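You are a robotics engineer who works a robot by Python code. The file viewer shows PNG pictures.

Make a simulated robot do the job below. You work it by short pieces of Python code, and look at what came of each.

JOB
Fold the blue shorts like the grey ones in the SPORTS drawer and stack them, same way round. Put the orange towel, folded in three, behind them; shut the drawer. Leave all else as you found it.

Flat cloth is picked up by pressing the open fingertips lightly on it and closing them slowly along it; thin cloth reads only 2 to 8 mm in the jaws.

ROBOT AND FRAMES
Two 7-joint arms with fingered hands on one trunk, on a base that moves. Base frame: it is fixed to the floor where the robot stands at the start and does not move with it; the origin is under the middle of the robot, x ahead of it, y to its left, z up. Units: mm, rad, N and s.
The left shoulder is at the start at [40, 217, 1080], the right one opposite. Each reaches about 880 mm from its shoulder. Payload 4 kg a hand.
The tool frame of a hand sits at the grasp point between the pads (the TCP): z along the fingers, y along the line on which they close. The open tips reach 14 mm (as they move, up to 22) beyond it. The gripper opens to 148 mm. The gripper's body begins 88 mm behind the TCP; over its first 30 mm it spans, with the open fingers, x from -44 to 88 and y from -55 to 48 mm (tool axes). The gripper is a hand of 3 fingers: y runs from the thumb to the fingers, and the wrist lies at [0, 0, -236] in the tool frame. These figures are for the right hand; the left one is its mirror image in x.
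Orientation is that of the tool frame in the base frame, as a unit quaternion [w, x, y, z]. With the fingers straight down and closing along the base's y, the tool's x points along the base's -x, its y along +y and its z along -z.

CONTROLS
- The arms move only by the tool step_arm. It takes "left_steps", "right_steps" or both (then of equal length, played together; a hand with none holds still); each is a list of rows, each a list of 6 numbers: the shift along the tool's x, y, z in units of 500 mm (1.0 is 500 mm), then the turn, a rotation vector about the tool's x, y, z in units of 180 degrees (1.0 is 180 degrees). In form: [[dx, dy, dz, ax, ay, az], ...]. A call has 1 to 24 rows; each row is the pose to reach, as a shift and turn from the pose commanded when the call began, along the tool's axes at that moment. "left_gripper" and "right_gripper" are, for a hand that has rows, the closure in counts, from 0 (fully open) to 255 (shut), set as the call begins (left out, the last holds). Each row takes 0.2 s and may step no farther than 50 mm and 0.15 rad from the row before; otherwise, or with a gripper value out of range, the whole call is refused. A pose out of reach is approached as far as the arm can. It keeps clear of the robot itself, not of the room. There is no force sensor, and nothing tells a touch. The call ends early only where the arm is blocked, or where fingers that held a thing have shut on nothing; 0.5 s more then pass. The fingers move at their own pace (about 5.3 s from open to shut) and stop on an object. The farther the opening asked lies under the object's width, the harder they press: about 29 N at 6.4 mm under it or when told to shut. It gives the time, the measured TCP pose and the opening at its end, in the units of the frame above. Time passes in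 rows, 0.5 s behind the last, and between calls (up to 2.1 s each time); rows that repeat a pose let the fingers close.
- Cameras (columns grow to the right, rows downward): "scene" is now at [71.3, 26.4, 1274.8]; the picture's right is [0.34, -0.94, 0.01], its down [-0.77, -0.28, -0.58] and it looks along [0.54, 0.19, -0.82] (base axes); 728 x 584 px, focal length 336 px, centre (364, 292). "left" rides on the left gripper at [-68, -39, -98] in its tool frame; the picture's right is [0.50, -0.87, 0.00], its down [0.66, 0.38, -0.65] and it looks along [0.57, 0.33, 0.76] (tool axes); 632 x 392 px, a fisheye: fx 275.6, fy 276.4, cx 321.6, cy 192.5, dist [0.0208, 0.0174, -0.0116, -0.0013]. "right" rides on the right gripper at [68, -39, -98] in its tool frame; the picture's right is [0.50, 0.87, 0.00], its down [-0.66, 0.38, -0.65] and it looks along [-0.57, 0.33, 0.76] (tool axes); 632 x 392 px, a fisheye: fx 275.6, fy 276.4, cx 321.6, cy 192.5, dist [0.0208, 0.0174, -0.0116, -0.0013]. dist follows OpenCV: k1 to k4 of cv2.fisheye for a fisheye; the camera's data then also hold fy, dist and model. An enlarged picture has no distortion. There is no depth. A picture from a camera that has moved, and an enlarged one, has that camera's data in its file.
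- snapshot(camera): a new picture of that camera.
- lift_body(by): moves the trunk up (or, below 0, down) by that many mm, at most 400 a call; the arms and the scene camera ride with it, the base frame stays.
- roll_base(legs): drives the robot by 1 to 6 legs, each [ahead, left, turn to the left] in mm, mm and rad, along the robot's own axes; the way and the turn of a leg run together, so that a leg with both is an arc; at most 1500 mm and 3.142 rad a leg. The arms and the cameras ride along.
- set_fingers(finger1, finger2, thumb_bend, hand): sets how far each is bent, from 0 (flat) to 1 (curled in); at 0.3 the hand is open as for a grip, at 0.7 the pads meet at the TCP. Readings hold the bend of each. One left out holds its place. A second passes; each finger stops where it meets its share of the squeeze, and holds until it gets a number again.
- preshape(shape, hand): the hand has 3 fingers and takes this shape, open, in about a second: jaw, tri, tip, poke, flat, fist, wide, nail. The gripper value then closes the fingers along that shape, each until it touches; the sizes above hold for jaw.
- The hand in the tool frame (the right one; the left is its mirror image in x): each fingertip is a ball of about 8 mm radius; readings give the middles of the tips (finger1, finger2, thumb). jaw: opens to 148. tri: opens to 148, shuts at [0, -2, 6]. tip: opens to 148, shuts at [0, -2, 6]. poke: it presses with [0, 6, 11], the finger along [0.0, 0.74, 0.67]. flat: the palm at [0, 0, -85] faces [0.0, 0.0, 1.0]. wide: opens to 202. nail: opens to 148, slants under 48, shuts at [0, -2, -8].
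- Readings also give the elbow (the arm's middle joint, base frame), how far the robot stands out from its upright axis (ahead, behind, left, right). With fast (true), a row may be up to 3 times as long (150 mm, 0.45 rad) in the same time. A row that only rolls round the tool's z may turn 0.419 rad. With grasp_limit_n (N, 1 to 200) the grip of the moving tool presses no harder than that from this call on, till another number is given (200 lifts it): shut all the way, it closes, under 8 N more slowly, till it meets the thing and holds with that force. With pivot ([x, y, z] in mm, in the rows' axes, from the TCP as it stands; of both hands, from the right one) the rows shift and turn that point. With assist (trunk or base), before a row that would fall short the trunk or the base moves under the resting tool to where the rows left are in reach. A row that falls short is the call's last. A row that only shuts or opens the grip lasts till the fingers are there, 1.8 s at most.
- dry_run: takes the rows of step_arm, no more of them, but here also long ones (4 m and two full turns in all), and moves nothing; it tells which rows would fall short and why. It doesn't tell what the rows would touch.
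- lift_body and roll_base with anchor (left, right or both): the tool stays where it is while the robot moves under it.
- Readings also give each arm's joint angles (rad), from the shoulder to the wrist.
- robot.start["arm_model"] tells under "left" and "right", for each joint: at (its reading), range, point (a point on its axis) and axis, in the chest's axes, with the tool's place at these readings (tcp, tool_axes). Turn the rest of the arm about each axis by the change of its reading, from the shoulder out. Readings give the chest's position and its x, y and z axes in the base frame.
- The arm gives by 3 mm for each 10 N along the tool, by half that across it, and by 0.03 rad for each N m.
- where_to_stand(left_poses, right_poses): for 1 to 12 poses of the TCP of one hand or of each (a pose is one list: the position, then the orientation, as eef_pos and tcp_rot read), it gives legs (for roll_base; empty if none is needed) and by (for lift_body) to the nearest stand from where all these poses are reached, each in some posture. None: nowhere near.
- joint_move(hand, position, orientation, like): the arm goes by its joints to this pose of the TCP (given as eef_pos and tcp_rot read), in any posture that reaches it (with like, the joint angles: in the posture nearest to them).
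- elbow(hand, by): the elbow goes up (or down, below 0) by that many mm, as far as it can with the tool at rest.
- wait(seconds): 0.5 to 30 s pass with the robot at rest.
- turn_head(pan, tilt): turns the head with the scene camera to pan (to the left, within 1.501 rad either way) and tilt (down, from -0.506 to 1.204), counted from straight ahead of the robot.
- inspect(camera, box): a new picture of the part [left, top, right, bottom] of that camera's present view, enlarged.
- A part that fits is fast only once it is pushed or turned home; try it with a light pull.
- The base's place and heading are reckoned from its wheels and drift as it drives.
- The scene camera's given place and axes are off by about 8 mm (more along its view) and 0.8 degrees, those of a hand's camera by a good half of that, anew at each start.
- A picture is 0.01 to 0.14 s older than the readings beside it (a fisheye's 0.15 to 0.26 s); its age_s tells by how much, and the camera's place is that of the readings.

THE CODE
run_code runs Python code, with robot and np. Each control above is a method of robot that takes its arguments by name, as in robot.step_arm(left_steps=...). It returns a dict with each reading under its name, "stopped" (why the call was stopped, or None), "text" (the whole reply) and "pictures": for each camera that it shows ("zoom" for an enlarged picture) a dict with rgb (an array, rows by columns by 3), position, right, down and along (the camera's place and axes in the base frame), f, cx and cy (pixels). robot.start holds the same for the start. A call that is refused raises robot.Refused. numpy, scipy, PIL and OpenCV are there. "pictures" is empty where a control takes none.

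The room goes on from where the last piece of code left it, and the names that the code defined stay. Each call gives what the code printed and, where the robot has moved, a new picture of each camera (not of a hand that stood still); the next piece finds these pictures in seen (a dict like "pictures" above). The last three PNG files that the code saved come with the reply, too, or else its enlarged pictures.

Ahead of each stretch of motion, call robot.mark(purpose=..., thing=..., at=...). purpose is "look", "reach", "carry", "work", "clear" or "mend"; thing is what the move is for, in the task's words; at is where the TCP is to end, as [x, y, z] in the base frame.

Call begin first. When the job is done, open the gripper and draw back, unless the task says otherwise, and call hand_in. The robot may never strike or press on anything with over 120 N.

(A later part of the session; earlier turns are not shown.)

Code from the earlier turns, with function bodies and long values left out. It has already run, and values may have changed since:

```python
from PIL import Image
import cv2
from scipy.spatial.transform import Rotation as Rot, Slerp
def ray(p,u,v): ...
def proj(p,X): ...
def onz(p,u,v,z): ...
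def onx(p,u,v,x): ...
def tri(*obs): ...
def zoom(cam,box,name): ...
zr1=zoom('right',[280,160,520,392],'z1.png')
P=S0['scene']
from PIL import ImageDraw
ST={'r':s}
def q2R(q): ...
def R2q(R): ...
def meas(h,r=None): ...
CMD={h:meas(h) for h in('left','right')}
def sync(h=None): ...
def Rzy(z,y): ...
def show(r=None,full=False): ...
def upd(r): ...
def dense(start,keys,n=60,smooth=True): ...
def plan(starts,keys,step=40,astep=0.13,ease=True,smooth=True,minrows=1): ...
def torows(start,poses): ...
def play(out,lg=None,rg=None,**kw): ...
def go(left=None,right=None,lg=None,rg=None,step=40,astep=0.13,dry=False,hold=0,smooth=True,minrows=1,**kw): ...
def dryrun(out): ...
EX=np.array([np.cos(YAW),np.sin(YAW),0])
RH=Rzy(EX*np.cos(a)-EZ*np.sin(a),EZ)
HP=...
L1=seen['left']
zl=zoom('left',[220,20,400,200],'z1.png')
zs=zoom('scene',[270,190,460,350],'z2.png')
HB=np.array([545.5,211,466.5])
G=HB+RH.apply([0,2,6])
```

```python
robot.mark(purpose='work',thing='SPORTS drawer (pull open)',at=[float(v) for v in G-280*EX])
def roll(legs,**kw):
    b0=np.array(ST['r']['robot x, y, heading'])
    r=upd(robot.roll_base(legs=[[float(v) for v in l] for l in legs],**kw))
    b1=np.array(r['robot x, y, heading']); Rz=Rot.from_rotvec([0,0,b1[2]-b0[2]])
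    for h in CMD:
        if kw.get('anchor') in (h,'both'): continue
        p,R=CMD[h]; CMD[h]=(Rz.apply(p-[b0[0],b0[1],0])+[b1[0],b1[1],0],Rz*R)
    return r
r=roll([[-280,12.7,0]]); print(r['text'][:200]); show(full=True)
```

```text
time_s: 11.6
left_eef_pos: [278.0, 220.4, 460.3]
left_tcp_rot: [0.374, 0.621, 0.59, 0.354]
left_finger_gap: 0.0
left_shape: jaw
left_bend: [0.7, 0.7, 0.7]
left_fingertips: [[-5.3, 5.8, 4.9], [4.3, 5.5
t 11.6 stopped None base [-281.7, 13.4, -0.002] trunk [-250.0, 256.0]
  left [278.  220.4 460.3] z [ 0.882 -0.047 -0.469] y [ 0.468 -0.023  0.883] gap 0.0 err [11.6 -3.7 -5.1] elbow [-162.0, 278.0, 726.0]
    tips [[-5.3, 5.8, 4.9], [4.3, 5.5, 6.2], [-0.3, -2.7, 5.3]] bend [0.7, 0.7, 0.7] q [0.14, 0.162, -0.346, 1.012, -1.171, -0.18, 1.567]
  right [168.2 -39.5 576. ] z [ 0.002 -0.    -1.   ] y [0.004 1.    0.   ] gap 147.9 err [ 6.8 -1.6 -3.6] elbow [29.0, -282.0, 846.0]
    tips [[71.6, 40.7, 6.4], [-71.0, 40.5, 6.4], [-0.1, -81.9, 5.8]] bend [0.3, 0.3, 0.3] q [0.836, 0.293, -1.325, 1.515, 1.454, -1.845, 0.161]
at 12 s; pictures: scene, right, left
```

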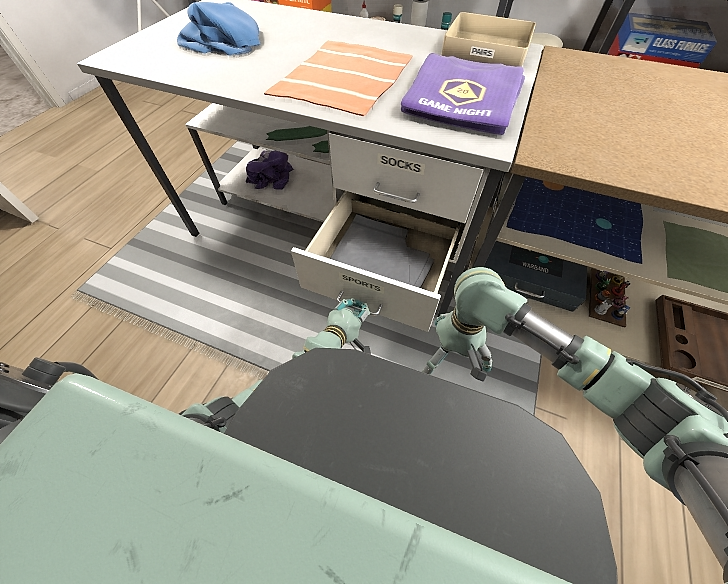

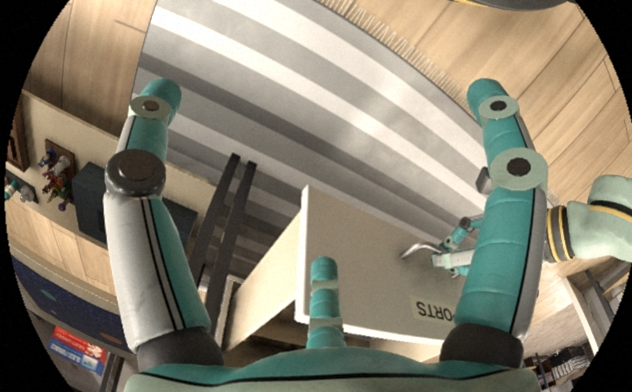

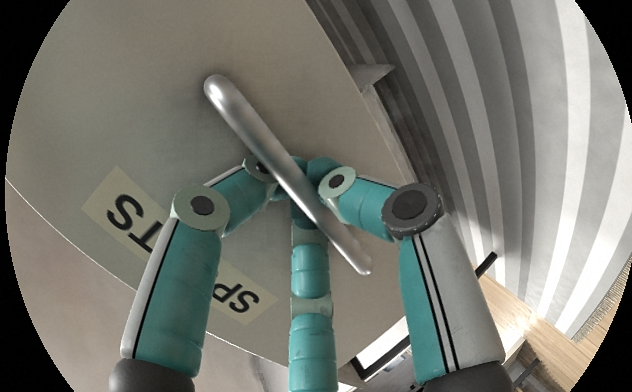

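```python
P2=seen['scene']; print({k:v for k,v in P2.items() if k!='rgb'}); print(ST['r']['chest position'],ST['r']['chest axes'])
zd=zoom('scene',[285,170,475,330],'z1.png')
zg=zoom('scene',[325,200,445,296],'z2.png')
g=zg['rgb'].astype(float); g=np.clip((g-50)*2.2,0,255).astype(np.uint8); Image.fromarray(g).save('z2.png')
zt=zoom('scene',[160,0,430,130],'z3.png')
```

```text
{'position': array([-182.6,   38.7, 1269.9]), 'right': array([ 0.333, -0.943, -0.001]), 'down': array([-0.782, -0.276, -0.559]), 'along': array([ 0.527,  0.187, -0.829]), 'f': 335.8, 'cx': 364.0, 'cy': 292.0, 'age_s': 0.072}
[-276.1, 13.0, 1079.6] [[1.0, -0.0027, -0.0042], [0.0027, 1.0, -0.0003], [0.0042, 0.0003, 1.0]]
at 12 s; pictures: z1.png, z2.png, z3.png
```

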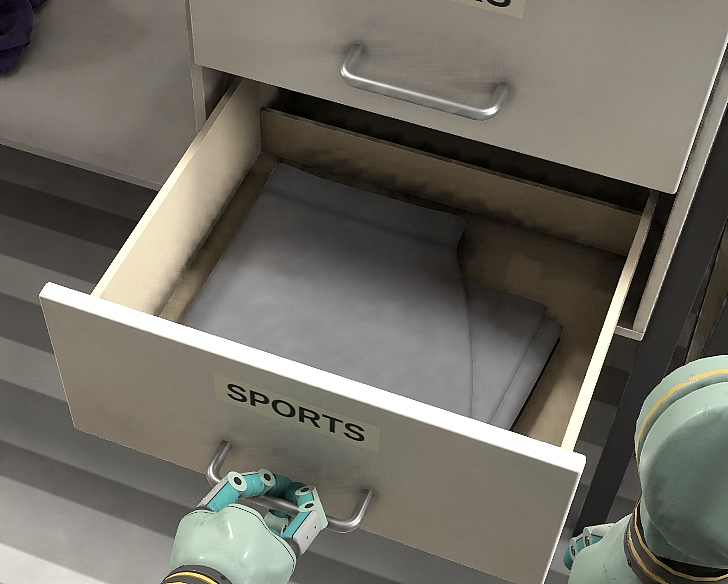

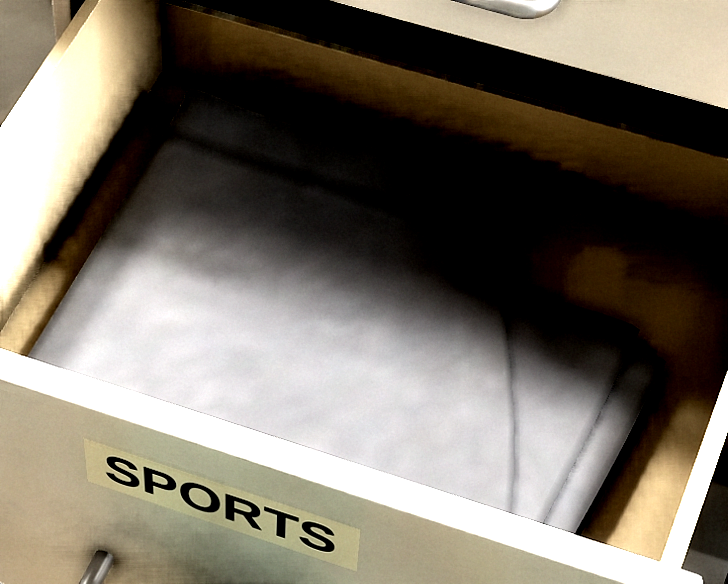

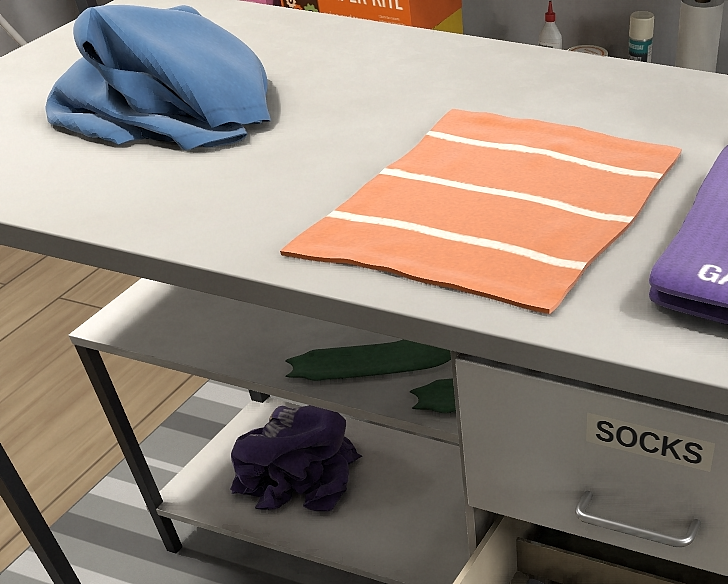

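```python
def projN(p,X):
    d=X-np.array(p['position']);c=np.stack([d@p['right'],d@p['down'],d@p['along']],-1)
    if p.get('dist') is not None:
        r=np.hypot(c[...,0],c[...,1])+1e-9;t=np.arctan2(r,c[...,2]);k=p['dist']
        td=t*(1+k[0]*t**2+k[1]*t**4+k[2]*t**6+k[3]*t**8); td=np.where(t>1.35,9,td)
        return p['cx']+p['f']*td*c[...,0]/r,p['cy']+p.get('fy',p['f'])*td*c[...,1]/r
    zz=np.where(c[...,2]>1,c[...,2],1e-3)
    return p['cx']+p['f']*c[...,0]/zz,p['cy']+p.get('fy',p['f'])*c[...,1]/zz
def top(p,z,xr,yr,name,sc=None,grid=50,gamma=1,gain=1,marks=None):
    sc=sc or 900/max(xr[1]-xr[0],yr[1]-yr[0])
    xs=np.arange(xr[1],xr[0],-1/sc);ys=np.arange(yr[1],yr[0],-1/sc)
    X=np.stack(np.broadcast_arrays(xs[:,None],ys[None,:],np.float64(z)),-1)
    u,v=projN(p,X); im=cv2.remap(p['rgb'],u.astype(np.float32),v.astype(np.float32),cv2.INTER_CUBIC)
    im=(255*np.clip(gain*im/255.,0,1)**gamma).astype(np.uint8)
    I=Image.fromarray(im);d=ImageDraw.Draw(I,'RGBA')
    if grid:
        for x in range(int(np.ceil(xr[0]/grid))*grid,int(xr[1]),grid):
            d.line([(0,(xr[1]-x)*sc),(I.width,(xr[1]-x)*sc)],fill=(255,0,0,50));d.text((2,(xr[1]-x)*sc),str(x),fill=(255,0,0,255))
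        for y in range(int(np.ceil(yr[0]/grid))*grid,int(yr[1]),grid):
            d.line([((yr[1]-y)*sc,0),((yr[1]-y)*sc,I.height)],fill=(255,0,0,50));d.text(((yr[1]-y)*sc+2,2),str(y),fill=(255,0,0,255))
    for m in marks or []:
        a,b=(yr[1]-m[1])*sc,(xr[1]-m[0])*sc; d.ellipse([a-4,b-4,a+4,b+4],outline=(0,160,0,255),width=2)
    if name: I.save(name)
    return im
top(zd,425,(280,800),(-30,470),'z1.png',gamma=0.7,gain=1.2)
for q in [(208,151),(320,180),(384,102),(291,83)]: pass
# table height from the two stands
zA=dict(P); 
print('towel NL',tri((P,208,151),(zt,281,252)))
print('towel NR',tri((P,320,180),(zt,551,311)))
print('towel FR',tri((P,384,102),(zt,682,148)))
print('table NR',tri((P,487,247),(P2,510,164)))
print('table NL',tri((P,3,109),(P2,77,64)))
print('front top',onx(zd,47,285,322),onx(zd,584,457,301))
for z in (550,560,570): print(z,onz(zd,92,293,z),onz(zd,243,79,z),onz(zd,567,449,z),onz(zd,652,193,z))
print('back corners at floor',[onz(zd,262,152,z) for z in (410,420,430)])
```

```text
towel NL (array([643.15 , 623.999, 808.296]), [0.7, 0.7])
towel NR (array([642.722, 331.213, 800.355]), [1.4, 1.4])
towel FR (array([1016.922,  299.881,  808.431]), [1.2, 1.2])
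table NR (array([585.041, -53.675, 781.929]), [0.6, 0.6])
table NL (array([ 627.665, 1276.812,  801.168]), [1.5, 1.5])
front top [322.    420.037 587.5  ] [301.     14.735 591.663]
550 [353.907 404.513 550.   ] [626.073 384.436 550.   ] [333.386  26.039 550.   ] [605.577  16.131 550.   ]
560 [346.454 399.432 560.   ] [614.84  379.633 560.   ] [326.219  26.215 560.   ] [594.629  16.444 560.   ]
570 [339.002 394.35  570.   ] [603.607 374.831 570.   ] [319.051  26.39  570.   ] [583.68   16.758 570.   ]
back corners at floor [array([685.833, 393.48 , 410.   ]), array([675.733, 389.354, 420.   ]), array([665.634, 385.228, 430.   ])]
at 12 s; pictures: z1.png
```

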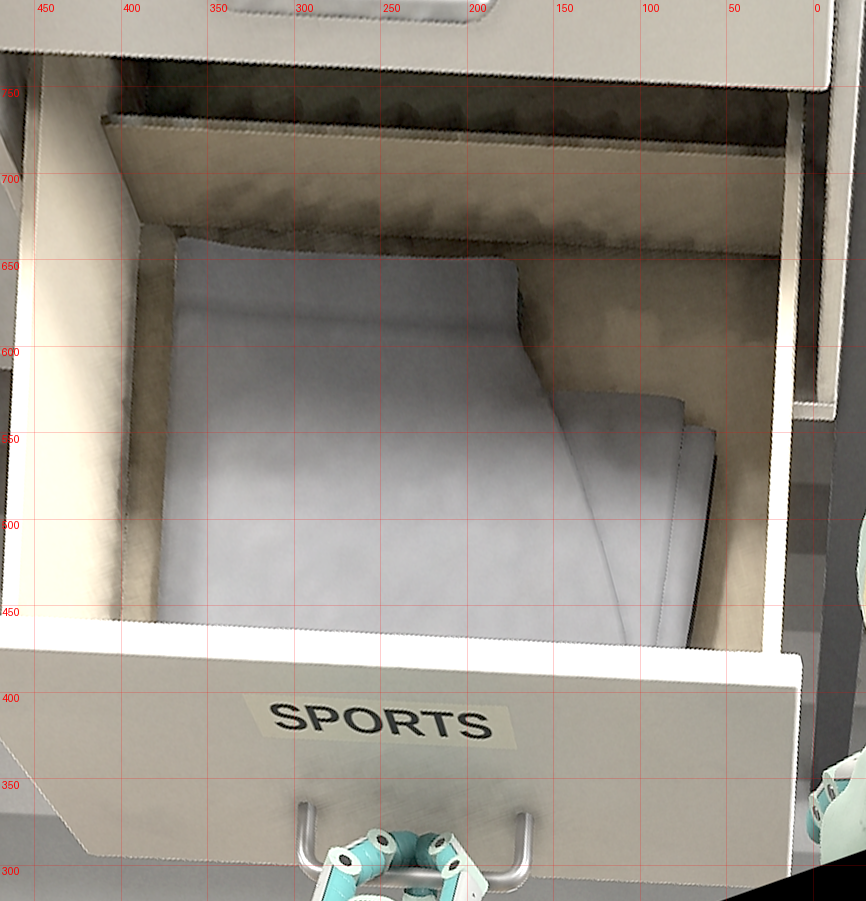

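```python
sync('right'); 
p,R=meas('left'); CMD['left']=(np.array([275.,222.5,464]),CMD['left'][1])
for dd in (100,150,200,250):
    go(left=[(CMD['left'][0]-dd*EX,CMD['left'][1])],dry=True)
zb=zoom('scene',[335,180,475,260],'z1.png')
g=(255*(zb['rgb']/255.)**0.55).astype(np.uint8); Image.fromarray(g).save('z1.png')
zr=zoom('right',[180,140,420,380],'z2.png')
```

```text
4 rows: every row is in reach
left fingertips at the last pose, as now bent (base frame): [[183.0, 220.0, 467.0], [186.0, 230.0, 467.0], [179.0, 225.0, 460.0]]
5 rows: every row is in reach
left fingertips at the last pose, as now bent (base frame): [[134.0, 223.0, 467.0], [136.0, 233.0, 466.0], [130.0, 228.0, 459.0]]
6 rows: every row is in reach
left fingertips at the last pose, as now bent (base frame): [[84.0, 226.0, 467.0], [86.0, 235.0, 466.0], [80.0, 231.0, 459.0]]
8 rows: left hand would fall short: row 7, 8 (row 7: the arm would meet the robot's body; short by 4.0 mm and 0.0 rad; the last pose is in reach with the trunk moved by 100.0 mm; with assist the robot looks for a place from which the rows are in reach)
left fingertips at the last pose, as now bent (base frame): [[34.0, 228.0, 467.0], [36.0, 238.0, 466.0], [30.0, 233.0, 459.0]]
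at 12 s; pictures: scene, z1.png, z2.png
```

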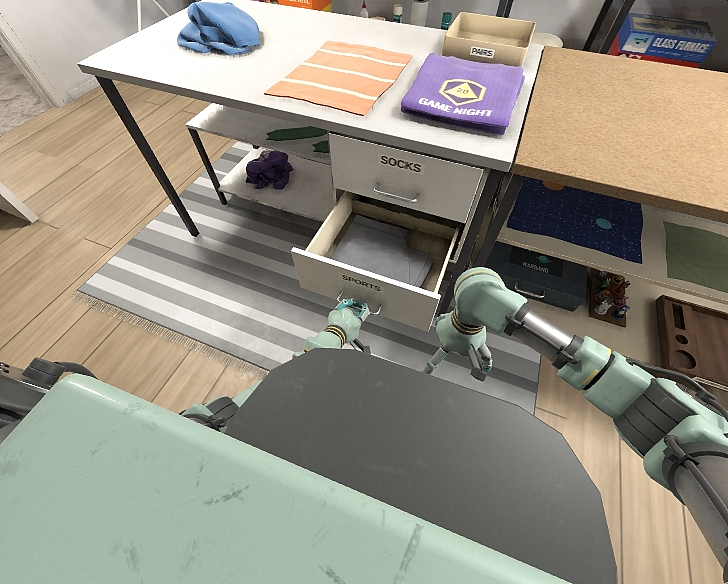

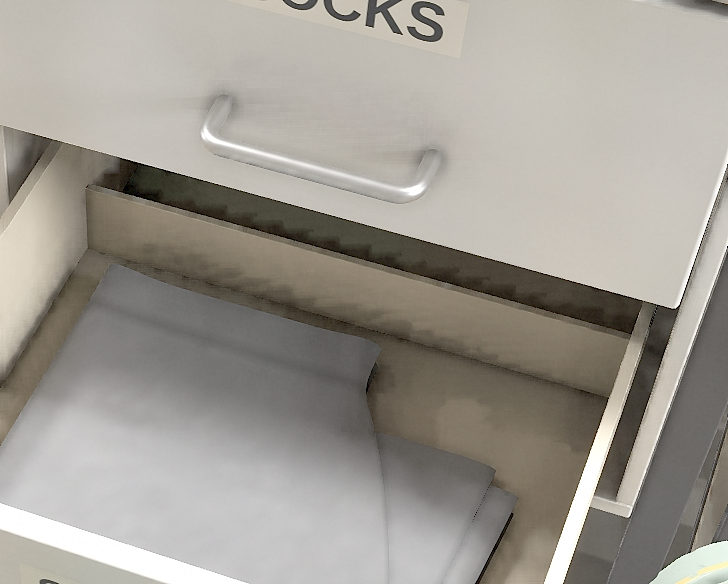

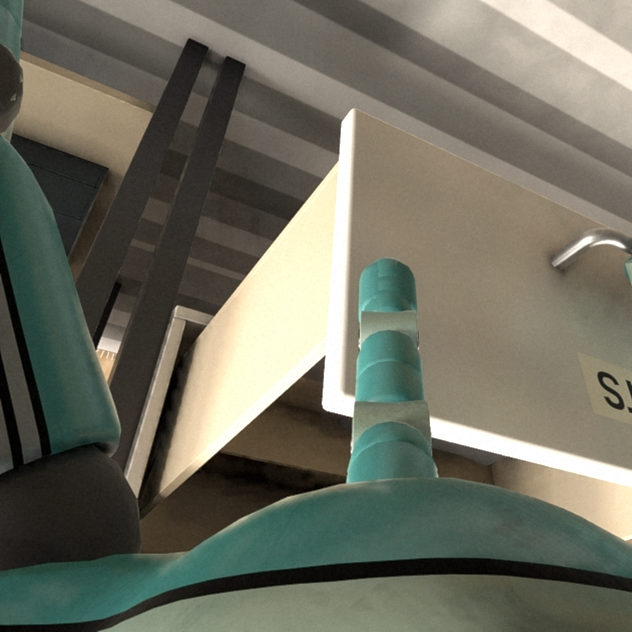

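```python
pl,Rl=CMD['left']; pr,Rr=CMD['right']
robot.mark(purpose='work',thing='SPORTS drawer (pull open)',at=[float(v) for v in pl-130*EX])
kl=[(pl-130*EX,Rl)]; kr=[(np.array([130,-200,800.]),Rr)]
go(left=kl,right=kr,minrows=11,dry=True)
r=go(left=kl,right=kr,minrows=11); show(full=True)
zd2=zoom('scene',[260,170,480,360],'z1.png')
```

```text
11 rows: every row is in reach
left fingertips at the last pose, as now bent (base frame): [[153.0, 222.0, 467.0], [156.0, 232.0, 467.0], [149.0, 227.0, 460.0]]
right fingertips at the last pose, as now bent (base frame): [[58.0, -159.0, 795.0], [200.0, -160.0, 796.0], [129.0, -282.0, 795.0]]
t 15.0 stopped None base [-281.8, 13.4, -0.002] trunk [-250.0, 256.0]
  left [154.3 225.3 460.9] z [ 0.881 -0.045 -0.471] y [ 0.47  -0.023  0.882] gap 0.0 err [ 9.2 -3.4 -3.1] elbow [-283.0, 300.0, 723.0]
    tips [[-5.3, 5.8, 4.9], [4.3, 5.5, 6.2], [-0.3, -2.7, 5.3]] bend [0.7, 0.7, 0.7] q [-0.201, 0.222, -0.321, 1.37, -1.169, -0.251, 1.566]
  right [ 129.2 -200.3  801.1] z [ 0.     0.002 -1.   ] y [0.004 1.    0.002] gap 147.9 err [-0.8 -0.3  1.1] elbow [15.0, -455.0, 1008.0]
    tips [[71.6, 40.7, 6.4], [-71.0, 40.5, 6.4], [-0.1, -81.9, 5.8]] bend [0.3, 0.3, 0.3] q [1.269, 0.833, -1.316, 2.147, 2.128, -2.101, 0.424]
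at 15 s; pictures: scene, right, left, z1.png
```

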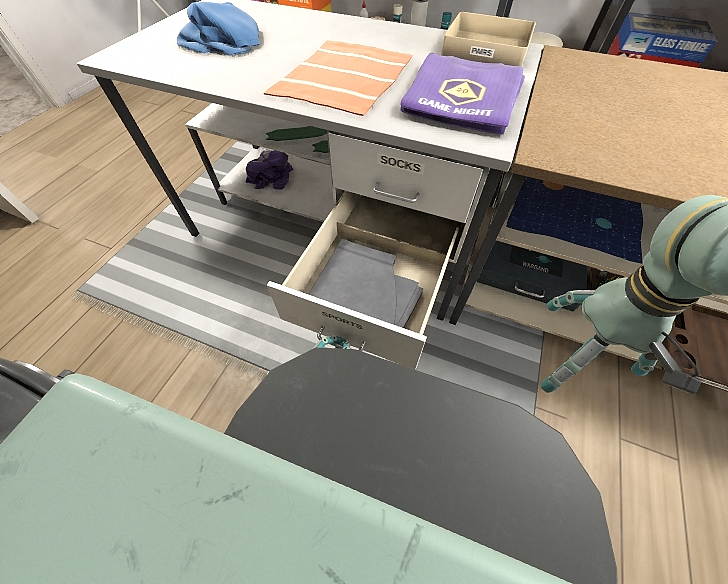

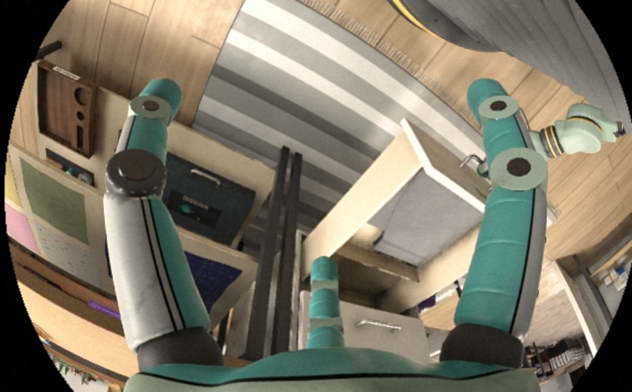

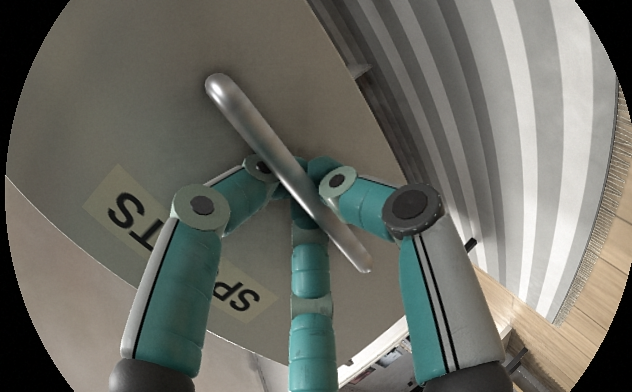

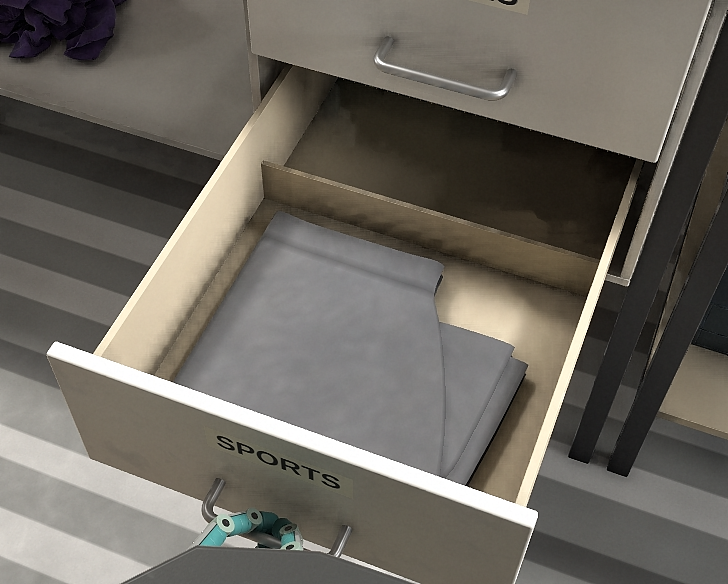

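```python
top(zd2,425,(150,850),(-30,470),'z1.png',gamma=0.6,gain=1.2)
R2=seen['right']; P3=seen['scene']
zr2=zoom('right',[290,100,500,330],'z2.png')
g=(255*(zr2['rgb']/255.)**0.7).astype(np.uint8); Image.fromarray(g).save('z2.png')
print({k:v for k,v in zr2.items() if k!='rgb'})
print(ST['r']['text'])
```

```text
{'position': array([  60.6, -240.2,  898.4]), 'right': array([-0.498,  0.867,  0.002]), 'down': array([0.656, 0.375, 0.655]), 'along': array([ 0.567,  0.327, -0.756]), 'f': 612.1, 'cx': 102.9, 'cy': 245.8, 'age_s': 0.177}
time_s: 15.0
left_eef_pos: [154.3, 225.3, 460.9]
left_tcp_rot: [0.373, 0.621, 0.591, 0.354]
left_finger_gap: 0.0
left_shape: jaw
left_bend: [0.7, 0.7, 0.7]
left_fingertips: [[-5.3, 5.8, 4.9], [4.3, 5.5, 6.2], [-0.3, -2.7, 5.3]]
left_joint angles: [-0.201, 0.222, -0.321, 1.37, -1.169, -0.251, 1.566]
left_elbow: [-283.0, 300.0, 723.0]
right_eef_pos: [129.2, -200.3, 801.1]
right_tcp_rot: [0.0, 0.002, 1.0, 0.001]
right_finger_gap: 147.9
right_shape: jaw
right_bend: [0.3, 0.3, 0.3]
right_fingertips: [[71.6, 40.7, 6.4], [-71.0, 40.5, 6.4], [-0.1, -81.9, 5.8]]
right_joint angles: [1.269, 0.833, -1.316, 2.147, 2.128, -2.101, 0.424]
right_elbow: [15.0, -455.0, 1008.0]
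left joints allow a turn about the tool's z of: [6.109, -4.014]
right joints allow a turn about the tool's z of: [2.793, -3.84]
trunk travel left (down, up): [-250.0, 256.0]
robot x, y, heading: [-281.8, 13.4, -0.002]
stands out: [490.0, 280.0, 360.0, 540.0]
chest position: [-275.7, 12.2, 1079.2]
chest axes: [[1.0, -0.0028, -0.0047], [0.0028, 1.0, 0.0005], [0.0047, -0.0005, 1.0]]
head pan, tilt: [0.342, 0.974]
at 15 s; pictures: z1.png, z2.png
```

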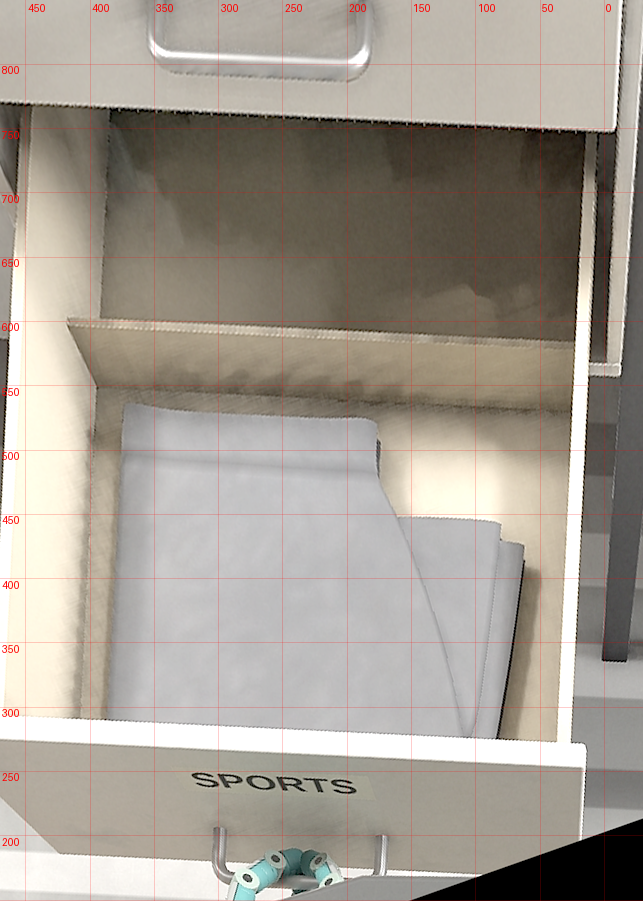

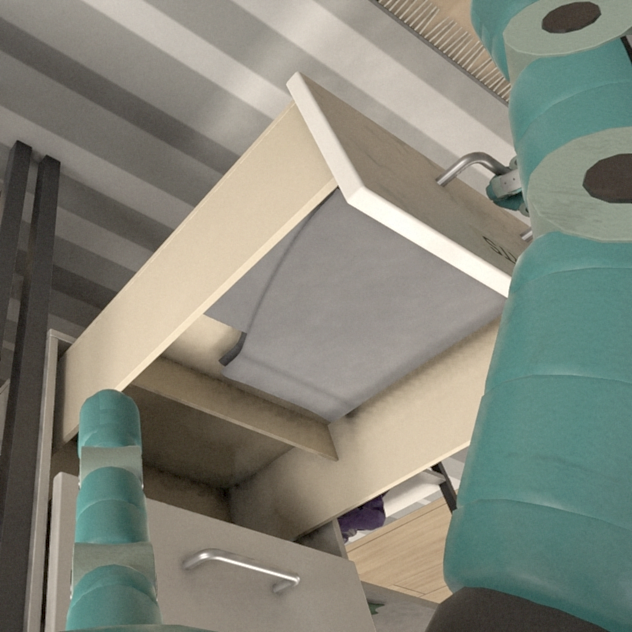

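```python
print('div top L',tri((zr2,336,459),(zd2,263,162)))
print('div floor L',tri((zr2,329,424),(zd2,265,199)))
print('shorts FL',tri((zr2,333,420),(zd2,277,212)))
print('shorts FR',tri((zr2,222,373),(zd2,443,263)))
print('front top R',tri((zr2,351,203),(zd2,531,524)))
print('side top R',tri((zr2,336,187),(zd2,525,506)))
for z in (415,425,435): print('rear corner',onz(zr2,228,488,z))
```

```text
div top L (array([550.437, 393.621, 475.504]), [2.3, 2.3])
div floor L (array([541.851, 391.088, 428.301]), [2.1, 2.1])
shorts FL (array([513.031, 364.068, 446.772]), [1.7, 1.7])
shorts FR (array([500.978, 174.955, 450.646]), [1.3, 1.3])
front top R (array([185.262,  22.04 , 573.453]), [4.7, 4.7])
side top R (array([200.563,  28.096, 548.597]), [5.1, 5.1])
rear corner [766.721 395.225 415.   ]
rear corner [752.113 382.08  425.   ]
rear corner [737.506 368.935 435.   ]
at 15 s; pictures: none, as the robot has not moved
```

```python
pl,Rl=CMD['left']
robot.mark(purpose='work',thing='SPORTS drawer (pull open)',at=[float(v) for v in pl-12*EX])
r=go(left=[(pl-12*EX,Rl)],minrows=2); show(full=True)
```

```text
t 15.8 stopped None base [-281.8, 13.5, -0.002] trunk [-250.0, 256.0]
  left [142.5 225.7 460.8] z [ 0.881 -0.047 -0.471] y [ 0.471 -0.02   0.882] gap 0.0 err [ 9.3 -3.6 -3.2] elbow [-294.0, 299.0, 724.0]
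    tips [[-5.3, 5.8, 4.9], [4.3, 5.5, 6.2], [-0.3, -2.7, 5.3]] bend [0.7, 0.7, 0.7] q [-0.232, 0.216, -0.304, 1.391, -1.203, -0.239, 1.58]
  right [ 129.  -200.2  801.2] z [ 0.     0.002 -1.   ] y [0.004 1.    0.002] gap 147.9 err [-1.  -0.2  1.2] elbow [15.0, -455.0, 1008.0]
    tips [[71.6, 40.7, 6.4], [-71.0, 40.5, 6.4], [-0.1, -81.9, 5.8]] bend [0.3, 0.3, 0.3] q [1.269, 0.833, -1.316, 2.147, 2.129, -2.101, 0.424]
at 16 s; pictures: scene, left
```

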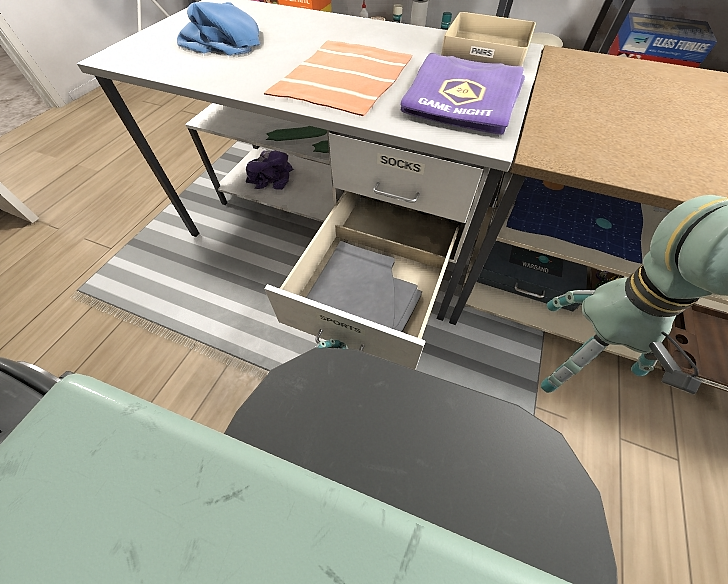

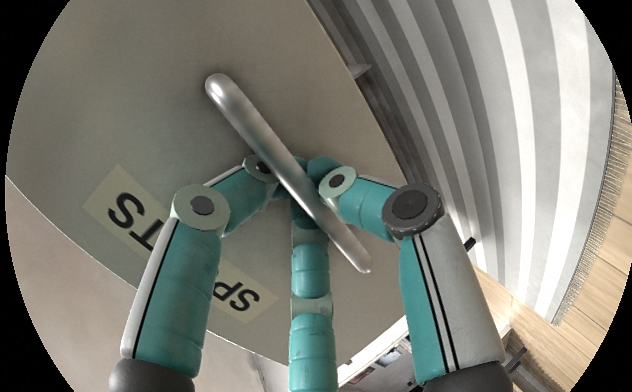

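```python
pl,Rl=CMD['left']
robot.mark(purpose='work',thing='SPORTS drawer (pull open)',at=[float(v) for v in pl-90*EX])
for i in range(5):
    x0=meas('left')[0][0]
    out=plan(CMD,{'left':[(CMD['left'][0]-18*EX,Rl)]},minrows=2)
    rr=robot.dry_run(left_steps=torows(CMD['left'],out['left']))
    if 'every row' not in rr['text']: print(rr['text'][:300]); break
    r=upd(robot.step_arm(left_steps=torows(CMD['left'],out['left']))); CMD['left']=out['left'][-1]
    e=meas('left')[0]-CMD['left'][0]; print(r['stopped'],meas('left')[0],e,r['left_fingertips'])
    if r['stopped'] or e[0]>12.5: break
show(full=True)
```

```text
None [125.2 226.4 460.8] [10.016 -3.777 -3.2  ] [[-5.3, 5.8, 4.9], [4.3, 5.5, 6.2], [-0.3, -2.7, 5.3]]
None [106.7 227.2 460.8] [ 9.495 -3.841 -3.2  ] [[-5.3, 5.8, 4.9], [4.3, 5.5, 6.2], [-0.3, -2.7, 5.3]]
None [ 89.  227.9 460.9] [ 9.774 -4.004 -3.1  ] [[-5.3, 5.8, 4.9], [4.3, 5.5, 6.2], [-0.3, -2.7, 5.3]]
None [ 71.2 228.6 460.8] [ 9.954 -4.168 -3.2  ] [[-5.3, 5.8, 4.9], [4.3, 5.5, 6.2], [-0.3, -2.7, 5.3]]
left hand would fall short: row 2 (row 2: the arm would meet the robot's body; short by 5.0 mm and 0.0 rad; the last pose is in reach with the trunk moved by 100.0 mm; with assist the robot looks for a place from which the rows are in reach)
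left fingertips at the last pose, as now bent (base frame)
t 19.3 stopped None base [-281.8, 13.4, -0.002] trunk [-250.0, 256.0]
  left [ 71.2 228.6 460.8] z [ 0.881 -0.045 -0.471] y [ 0.47  -0.023  0.882] gap 0.0 err [10.  -4.2 -3.2] elbow [-355.0, 300.0, 740.0]
    tips [[-5.3, 5.8, 4.9], [4.3, 5.5, 6.2], [-0.3, -2.7, 5.3]] bend [0.7, 0.7, 0.7] q [-0.405, 0.216, -0.271, 1.485, -1.578, -0.243, 1.916]
  right [ 129.  -200.3  801.2] z [ 0.     0.002 -1.   ] y [0.004 1.    0.002] gap 147.9 err [-1.  -0.3  1.2] elbow [15.0, -455.0, 1008.0]
    tips [[71.6, 40.7, 6.4], [-71.0, 40.5, 6.4], [-0.1, -81.9, 5.8]] bend [0.3, 0.3, 0.3] q [1.267, 0.833, -1.316, 2.143, 2.128, -2.101, 0.422]
at 19 s; pictures: scene, left
```

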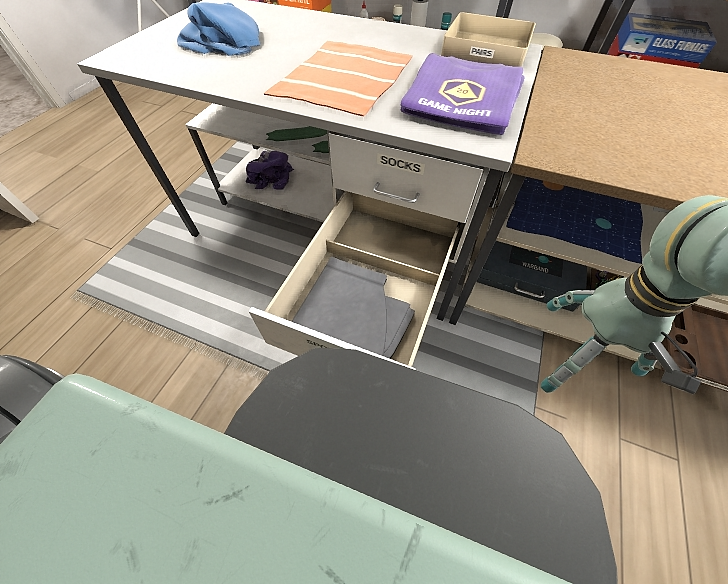

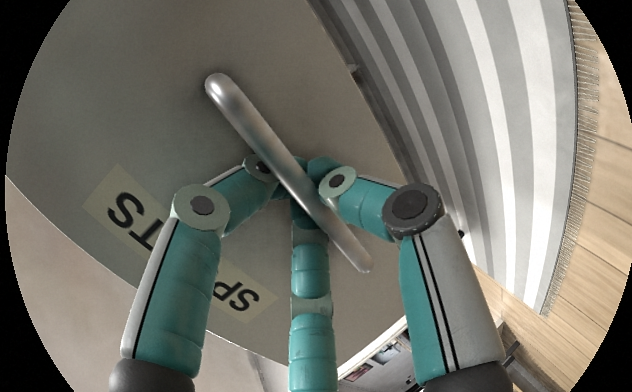

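```python
pl,Rl=CMD['left']
robot.mark(purpose='work',thing='SPORTS drawer (pull open)',at=[float(v) for v in pl-36*EX])
for i in range(2):
    out=plan(CMD,{'left':[(CMD['left'][0]-18*EX,Rl)]},minrows=2)
    r=upd(robot.step_arm(left_steps=torows(CMD['left'],out['left']),assist='trunk')); CMD['left']=out['left'][-1]
    e=meas('left')[0]-CMD['left'][0]; print(r['stopped'],meas('left')[0],e,r['left_fingertips']); print(r['text'][:300])
    if r['stopped'] or e[0]>12.5: break
sync('right'); show(full=True)
zd3=zoom('scene',[235,175,475,375],'z1.png')
```

```text
None [ 54.7 229.1 460.9] [11.433 -4.532 -3.1  ] [[-5.3, 5.8, 4.9], [5.1, 6.1, 6.5], [-0.3, -2.7, 5.3]]
time_s: 22.8
left_eef_pos: [54.7, 229.1, 460.9]
left_tcp_rot: [0.375, 0.621, 0.59, 0.354]
left_finger_gap: 0.0
left_shape: jaw
left_bend: [0.7, 0.7, 0.7]
left_fingertips: [[-5.3, 5.8, 4.9], [5.1, 6.1, 6.5], [-0.3, -2.7, 5.3]]
left_joint angles: [-0.147, 0.257, -0.675, 0.853, -1.941, -0.714, 2.85]
le
None [ 37.2 229.8 460.9] [11.912 -4.695 -3.1  ] [[-5.3, 5.8, 4.9], [4.1, 6.0, 6.0], [-0.3, -2.7, 5.3]]
time_s: 23.7
left_eef_pos: [37.2, 229.8, 460.9]
left_tcp_rot: [0.375, 0.62, 0.591, 0.354]
left_finger_gap: 0.0
left_shape: jaw
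left_bend: [0.7, 0.7, 0.7]
left_fingertips: [[-5.3, 5.8, 4.9], [4.1, 6.0, 6.0], [-0.3, -2.7, 5.3]]
left_joint angles: [-0.18, 0.264, -0.677, 0.873, -1.937, -0.738, 2.857]
le
t 23.7 stopped None base [-281.8, 13.4, -0.002] trunk [-350.0, 156.0]
  left [ 37.2 229.8 460.9] z [ 0.883 -0.047 -0.468] y [ 0.468 -0.02   0.884] gap 0.0 err [11.9 -4.7 -3.1] elbow [-281.0, 306.0, 822.0]
    tips [[-5.3, 5.8, 4.9], [4.1, 6.0, 6.0], [-0.3, -2.7, 5.3]] bend [0.7, 0.7, 0.7] q [-0.18, 0.264, -0.677, 0.873, -1.937, -0.738, 2.857]
  right [ 129.1 -200.6  900.1] z [ 0.     0.002 -1.   ] y [0.004 1.    0.002] gap 147.9 err [0. 0. 0.] elbow [15.0, -455.0, 1105.1]
    tips [[71.6, 40.7, 6.4], [-71.0, 40.5, 6.4], [-0.1, -81.9, 5.8]] bend [0.3, 0.3, 0.3] q [1.265, 0.833, -1.307, 2.147, 2.136, -2.112, 0.429]
at 24 s; pictures: scene, right, left, z1.png
```

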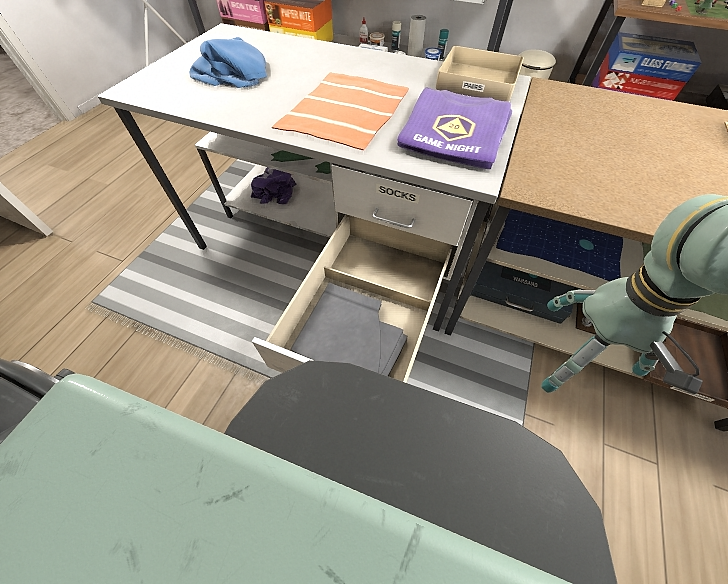

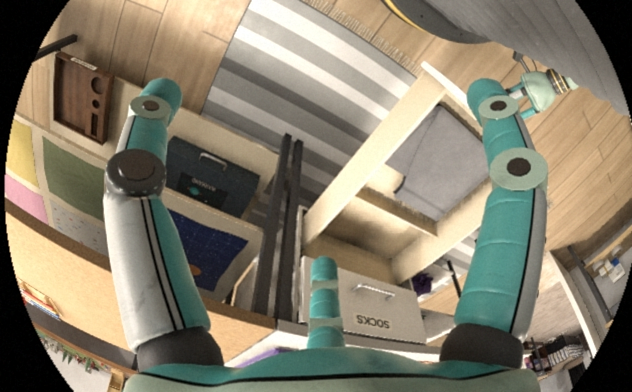

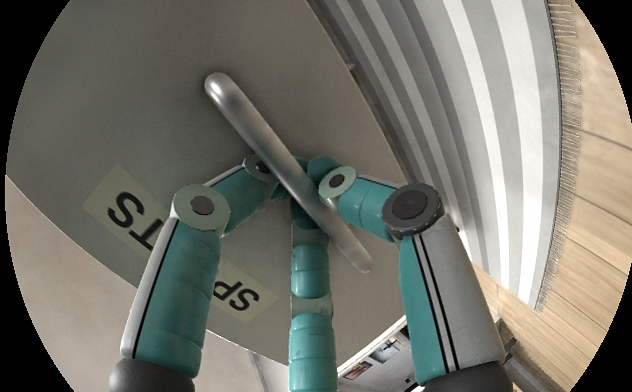

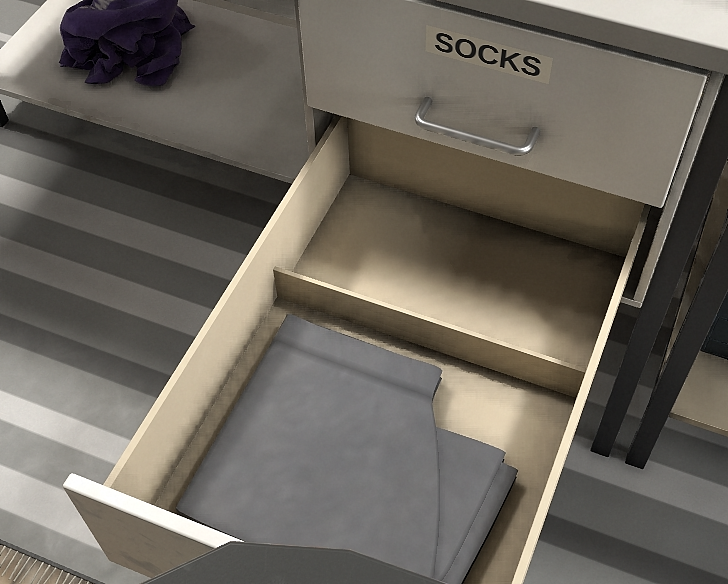

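```python
P4=seen['scene']; R4=seen['right']
top(zd3,445,(30,680),(0,450),'z1.png',gamma=0.8,gain=1.15)
zg2=zoom('scene',[280,270,420,382],'z2.png')
zr4=zoom('right',[360,50,500,240],'z3.png')
print(tri((zd3,288,314),(R4,447,222)) )
for q in [(288,314),(442,369),(177,508),(504,451),(517,469),(437,429),(465,578)]: print(q,onz(zd3,*q,447).round(0),onz(zd3,*q,432).round(0))
for q in [(350,174),(622,259),(276,302),(575,397)]: print(q,onz(zd3,*q,420).round(0))
```

```text
(array([364.16 , 352.648, 492.252]), [5.7, 5.7])
(288, 314) [400. 370. 447.] [409. 376. 432.]
(442, 369) [387. 180. 447.] [396. 182. 432.]
(177, 508) [138. 383. 447.] [143. 388. 432.]
(504, 451) [311.  87. 447.] [319.  88. 432.]
(517, 469) [296.  69. 447.] [303.  69. 432.]
(437, 429) [313. 162. 447.] [321. 164. 432.]
(465, 578) [165.  85. 447.] [171.  86. 432.]
(350, 174) [653. 391. 420.]
(622, 259) [631.  23. 420.]
(276, 302) [428. 401. 420.]
(575, 397) [418.  32. 420.]
at 24 s; pictures: z1.png, z2.png, z3.png
```

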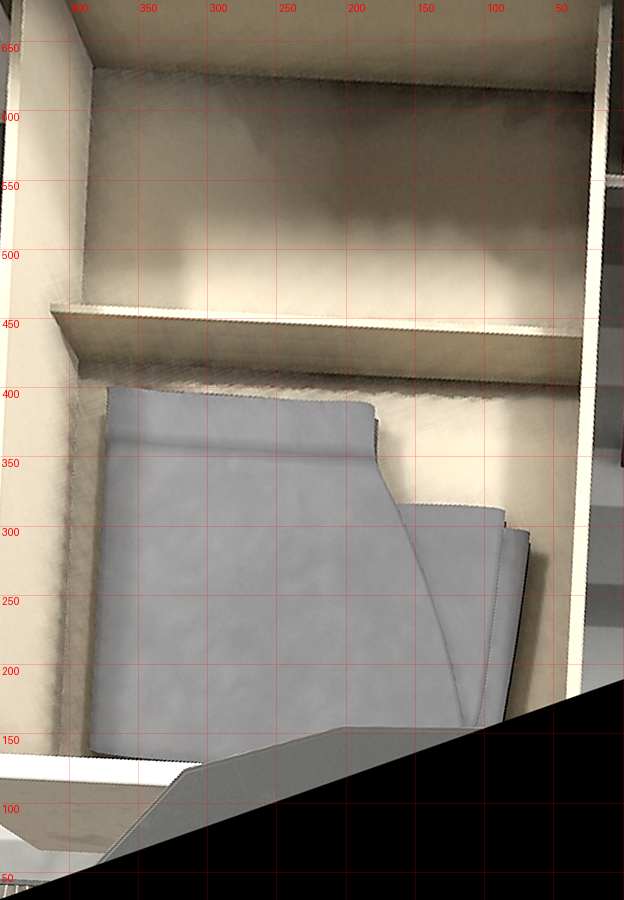

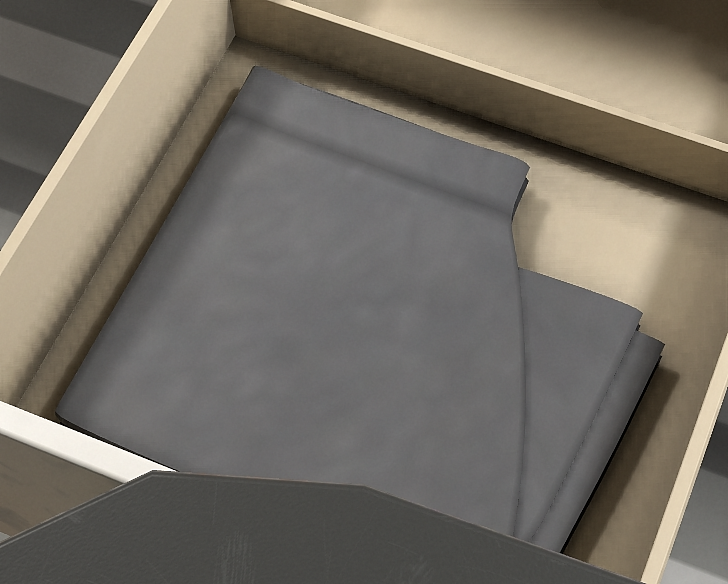

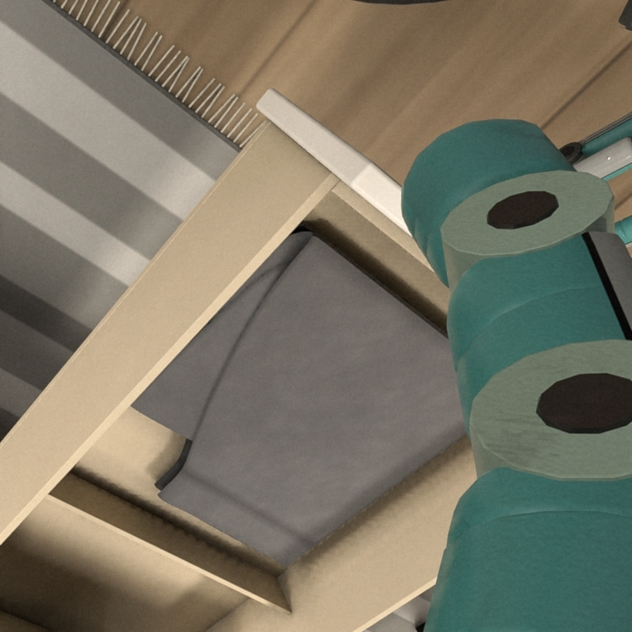

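```python
pl=meas('left')[0]; Rl=CMD['left'][1]
RD=Rzy([0,0,-1],[1,0,0])
Rm=Slerp([0,1],Rot.concatenate([Rl,RD]))
keys=[(pl-Rl.apply([0,0,30])+[0,5,0],Rl),(np.array([5,300,570.]),Rm(0.15)),(np.array([50,340,740.]),Rm(0.6)),(np.array([130,300,900.]),RD)]
out=plan(CMD,{'left':keys},step=[15,40,45,45])
for p,R in out['left']:
    W=p+R.apply(HP['left']); print(p.round(0),W[:,0].max().round(0),W[:,2].min().round(0))
dryrun(out)
```

```text
[ 18. 235. 466.] 57.0 380.0
[ 10. 237. 478.] 49.0 392.0
[  7. 255. 503.] 48.0 419.0
[  5. 282. 538.] 48.0 456.0
[  5. 302. 575.] 49.0 495.0
[ 10. 315. 612.] 57.0 538.0
[ 20. 327. 653.] 70.0 585.0
[ 34. 336. 694.] 85.0 634.0
[ 48. 340. 734.] 100.0 683.0
[ 62. 338. 772.] 114.0 728.0
[ 79. 333. 810.] 131.0 774.0
[ 98. 323. 846.] 149.0 819.0
[119. 309. 882.] 169.0 864.0
[130. 300. 900.] 179.0 886.0
14 rows: left hand would fall short: row 2, 3, 4, 5, 6, 7, 8, 9, 10, 11, 12, 13, 14 (row 2: the arm would meet the robot's body; short by 9.0 mm and 0.0 rad; another posture of the arm reaches the last pose; with assist the robot looks for a place from which the rows are in reach)
left fingertips at the last pose, as now bent (base frame): [[137.0, 294.0, 895.0], [137.0, 303.0, 893.0], [128.0, 299.0, 895.0]]
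at 24 s; pictures: scene
```

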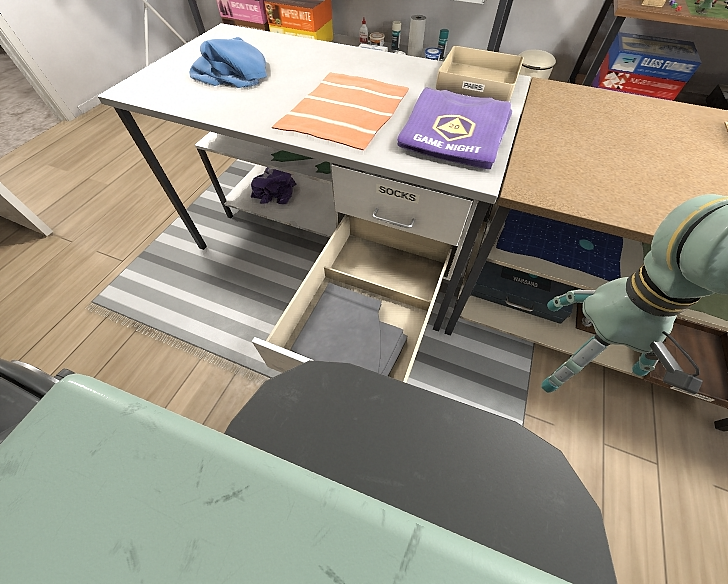

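```python
def tryk(keys,step):
    out=plan(CMD,{'left':keys},step=step); r=robot.dry_run(left_steps=torows(CMD['left'],out['left'][:24])); print(len(out['left']),r['text'][:330].split('\n')[0]); return out
Ry=lambda a: Rot.from_rotvec([0,0,a])
keys=[(np.array([14,252,470.]),Ry(-0.1)*Rl),(np.array([10,330,500.]),Ry(-0.2)*Rm(0.1)),(np.array([10,440,600.]),Rm(0.3)),(np.array([70,430,760.]),Rm(0.65)),(np.array([150,330,900.]),RD)]
o1=tryk(keys,[15,40,45,45,45])
keys=[(np.array([14,252,470.]),Rl),(np.array([10,330,500.]),Rm(0.1)),(np.array([10,440,600.]),Rm(0.3)),(np.array([70,430,760.]),Rm(0.65)),(np.array([150,330,900.]),RD)]
o2=tryk(keys,[15,40,45,45,45])
```

```text
17 every row is in reach
17 every row is in reach
at 24 s; pictures: scene
```

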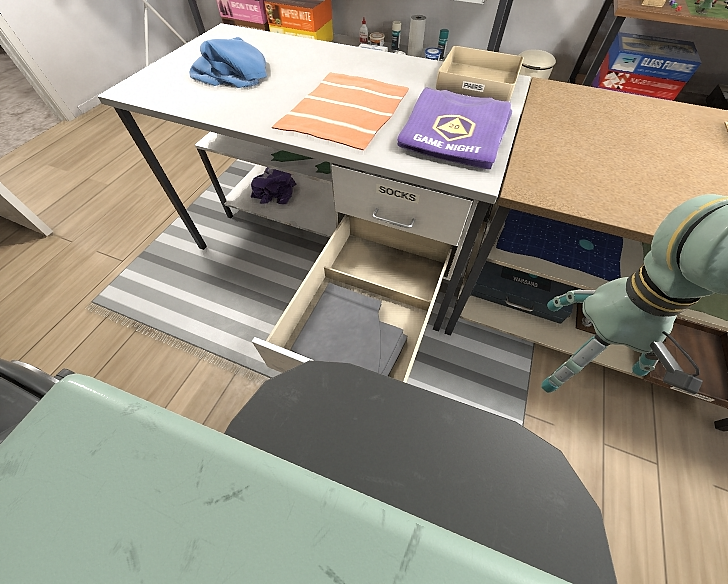

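```python
robot.mark(purpose='clear',thing='SPORTS drawer handle',at=[150,330,900])
r=go(left=[CMD['left']],lg=160); print(r['left_finger_gap'],r['left_fingertips'])
keys=[(np.array([13,250,472.]),Rl),(np.array([8,330,502.]),Rm(0.1)),(np.array([10,440,600.]),Rm(0.3)),(np.array([70,430,760.]),Rm(0.65)),(np.array([150,330,900.]),RD)]
out=tryk(keys,[15,40,45,45,45])
r=play(out); show(full=True)
```

```text
55.6 [[-30.7, 18.5, 5.6], [30.9, 18.3, 6.4], [0.1, -36.3, 6.2]]
17 left hand would fall short: row 3, 4, 5, 6, 7, 8, 9, 10, 11, 12, 13, 14, 15, 16, 17 (row 3: the arm would meet the robot's body; short by 31.0 mm and 0.052 rad; another posture of the arm reaches the last pose; with assist the robot looks for a place from which the rows are in reach)
!! None time_s: 26.7
left_eef_pos: [14.7, 248.2, 471.3]
left_tcp_rot: [0.373, 0.622, 0.591, 0.354]
left_finger_gap: 55.6
left_shape: jaw
left_bend: [0.55, 0.55, 0.55]
left_fingertips: [[-30.7, 18.5, 5.6], [30.9, 18.3, 6.4], [0.1, -36.3, 6.2]]
left_joint angles: [-0.255, 0.321, -0.656, 0.984, -1.913, -0.719, 2.815]
left_elbow: [-306.0, 327.0, 831.0]
left hand out of reach, approached as far as the arm can: row 3 (row 3: the arm would meet the robot's body; short by 31.0 mm and 0.052 rad)
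right_eef_pos: [128.5, -200.2, 900.5]
right_tcp_rot: [0.001, 0.002, 1.0, 0.001]
right_finger_gap: 147.9
right_shape:
t 26.7 stopped None base [-281.9, 13.5, -0.002] trunk [-350.0, 156.0]
  left [ 14.7 248.2 471.3] z [ 0.881 -0.046 -0.471] y [ 0.471 -0.024  0.882] gap 55.6 err [-135.3  -81.8 -428.7] elbow [-306.0, 327.0, 831.0]
  right [ 128.5 -200.2  900.5] z [ 0.002  0.002 -1.   ] y [0.004 1.    0.002] gap 147.9 err [-0.6  0.4  0.4] elbow [16.0, -455.0, 1104.0]
Traceback (most recent call last):
  File "code25", line 6, in <module>
    r=play(out); show(full=True)
  File "code6", line 70, in play
    raise RuntimeError('move fell short')
RuntimeError: move fell short
at 27 s; pictures: scene, left
```

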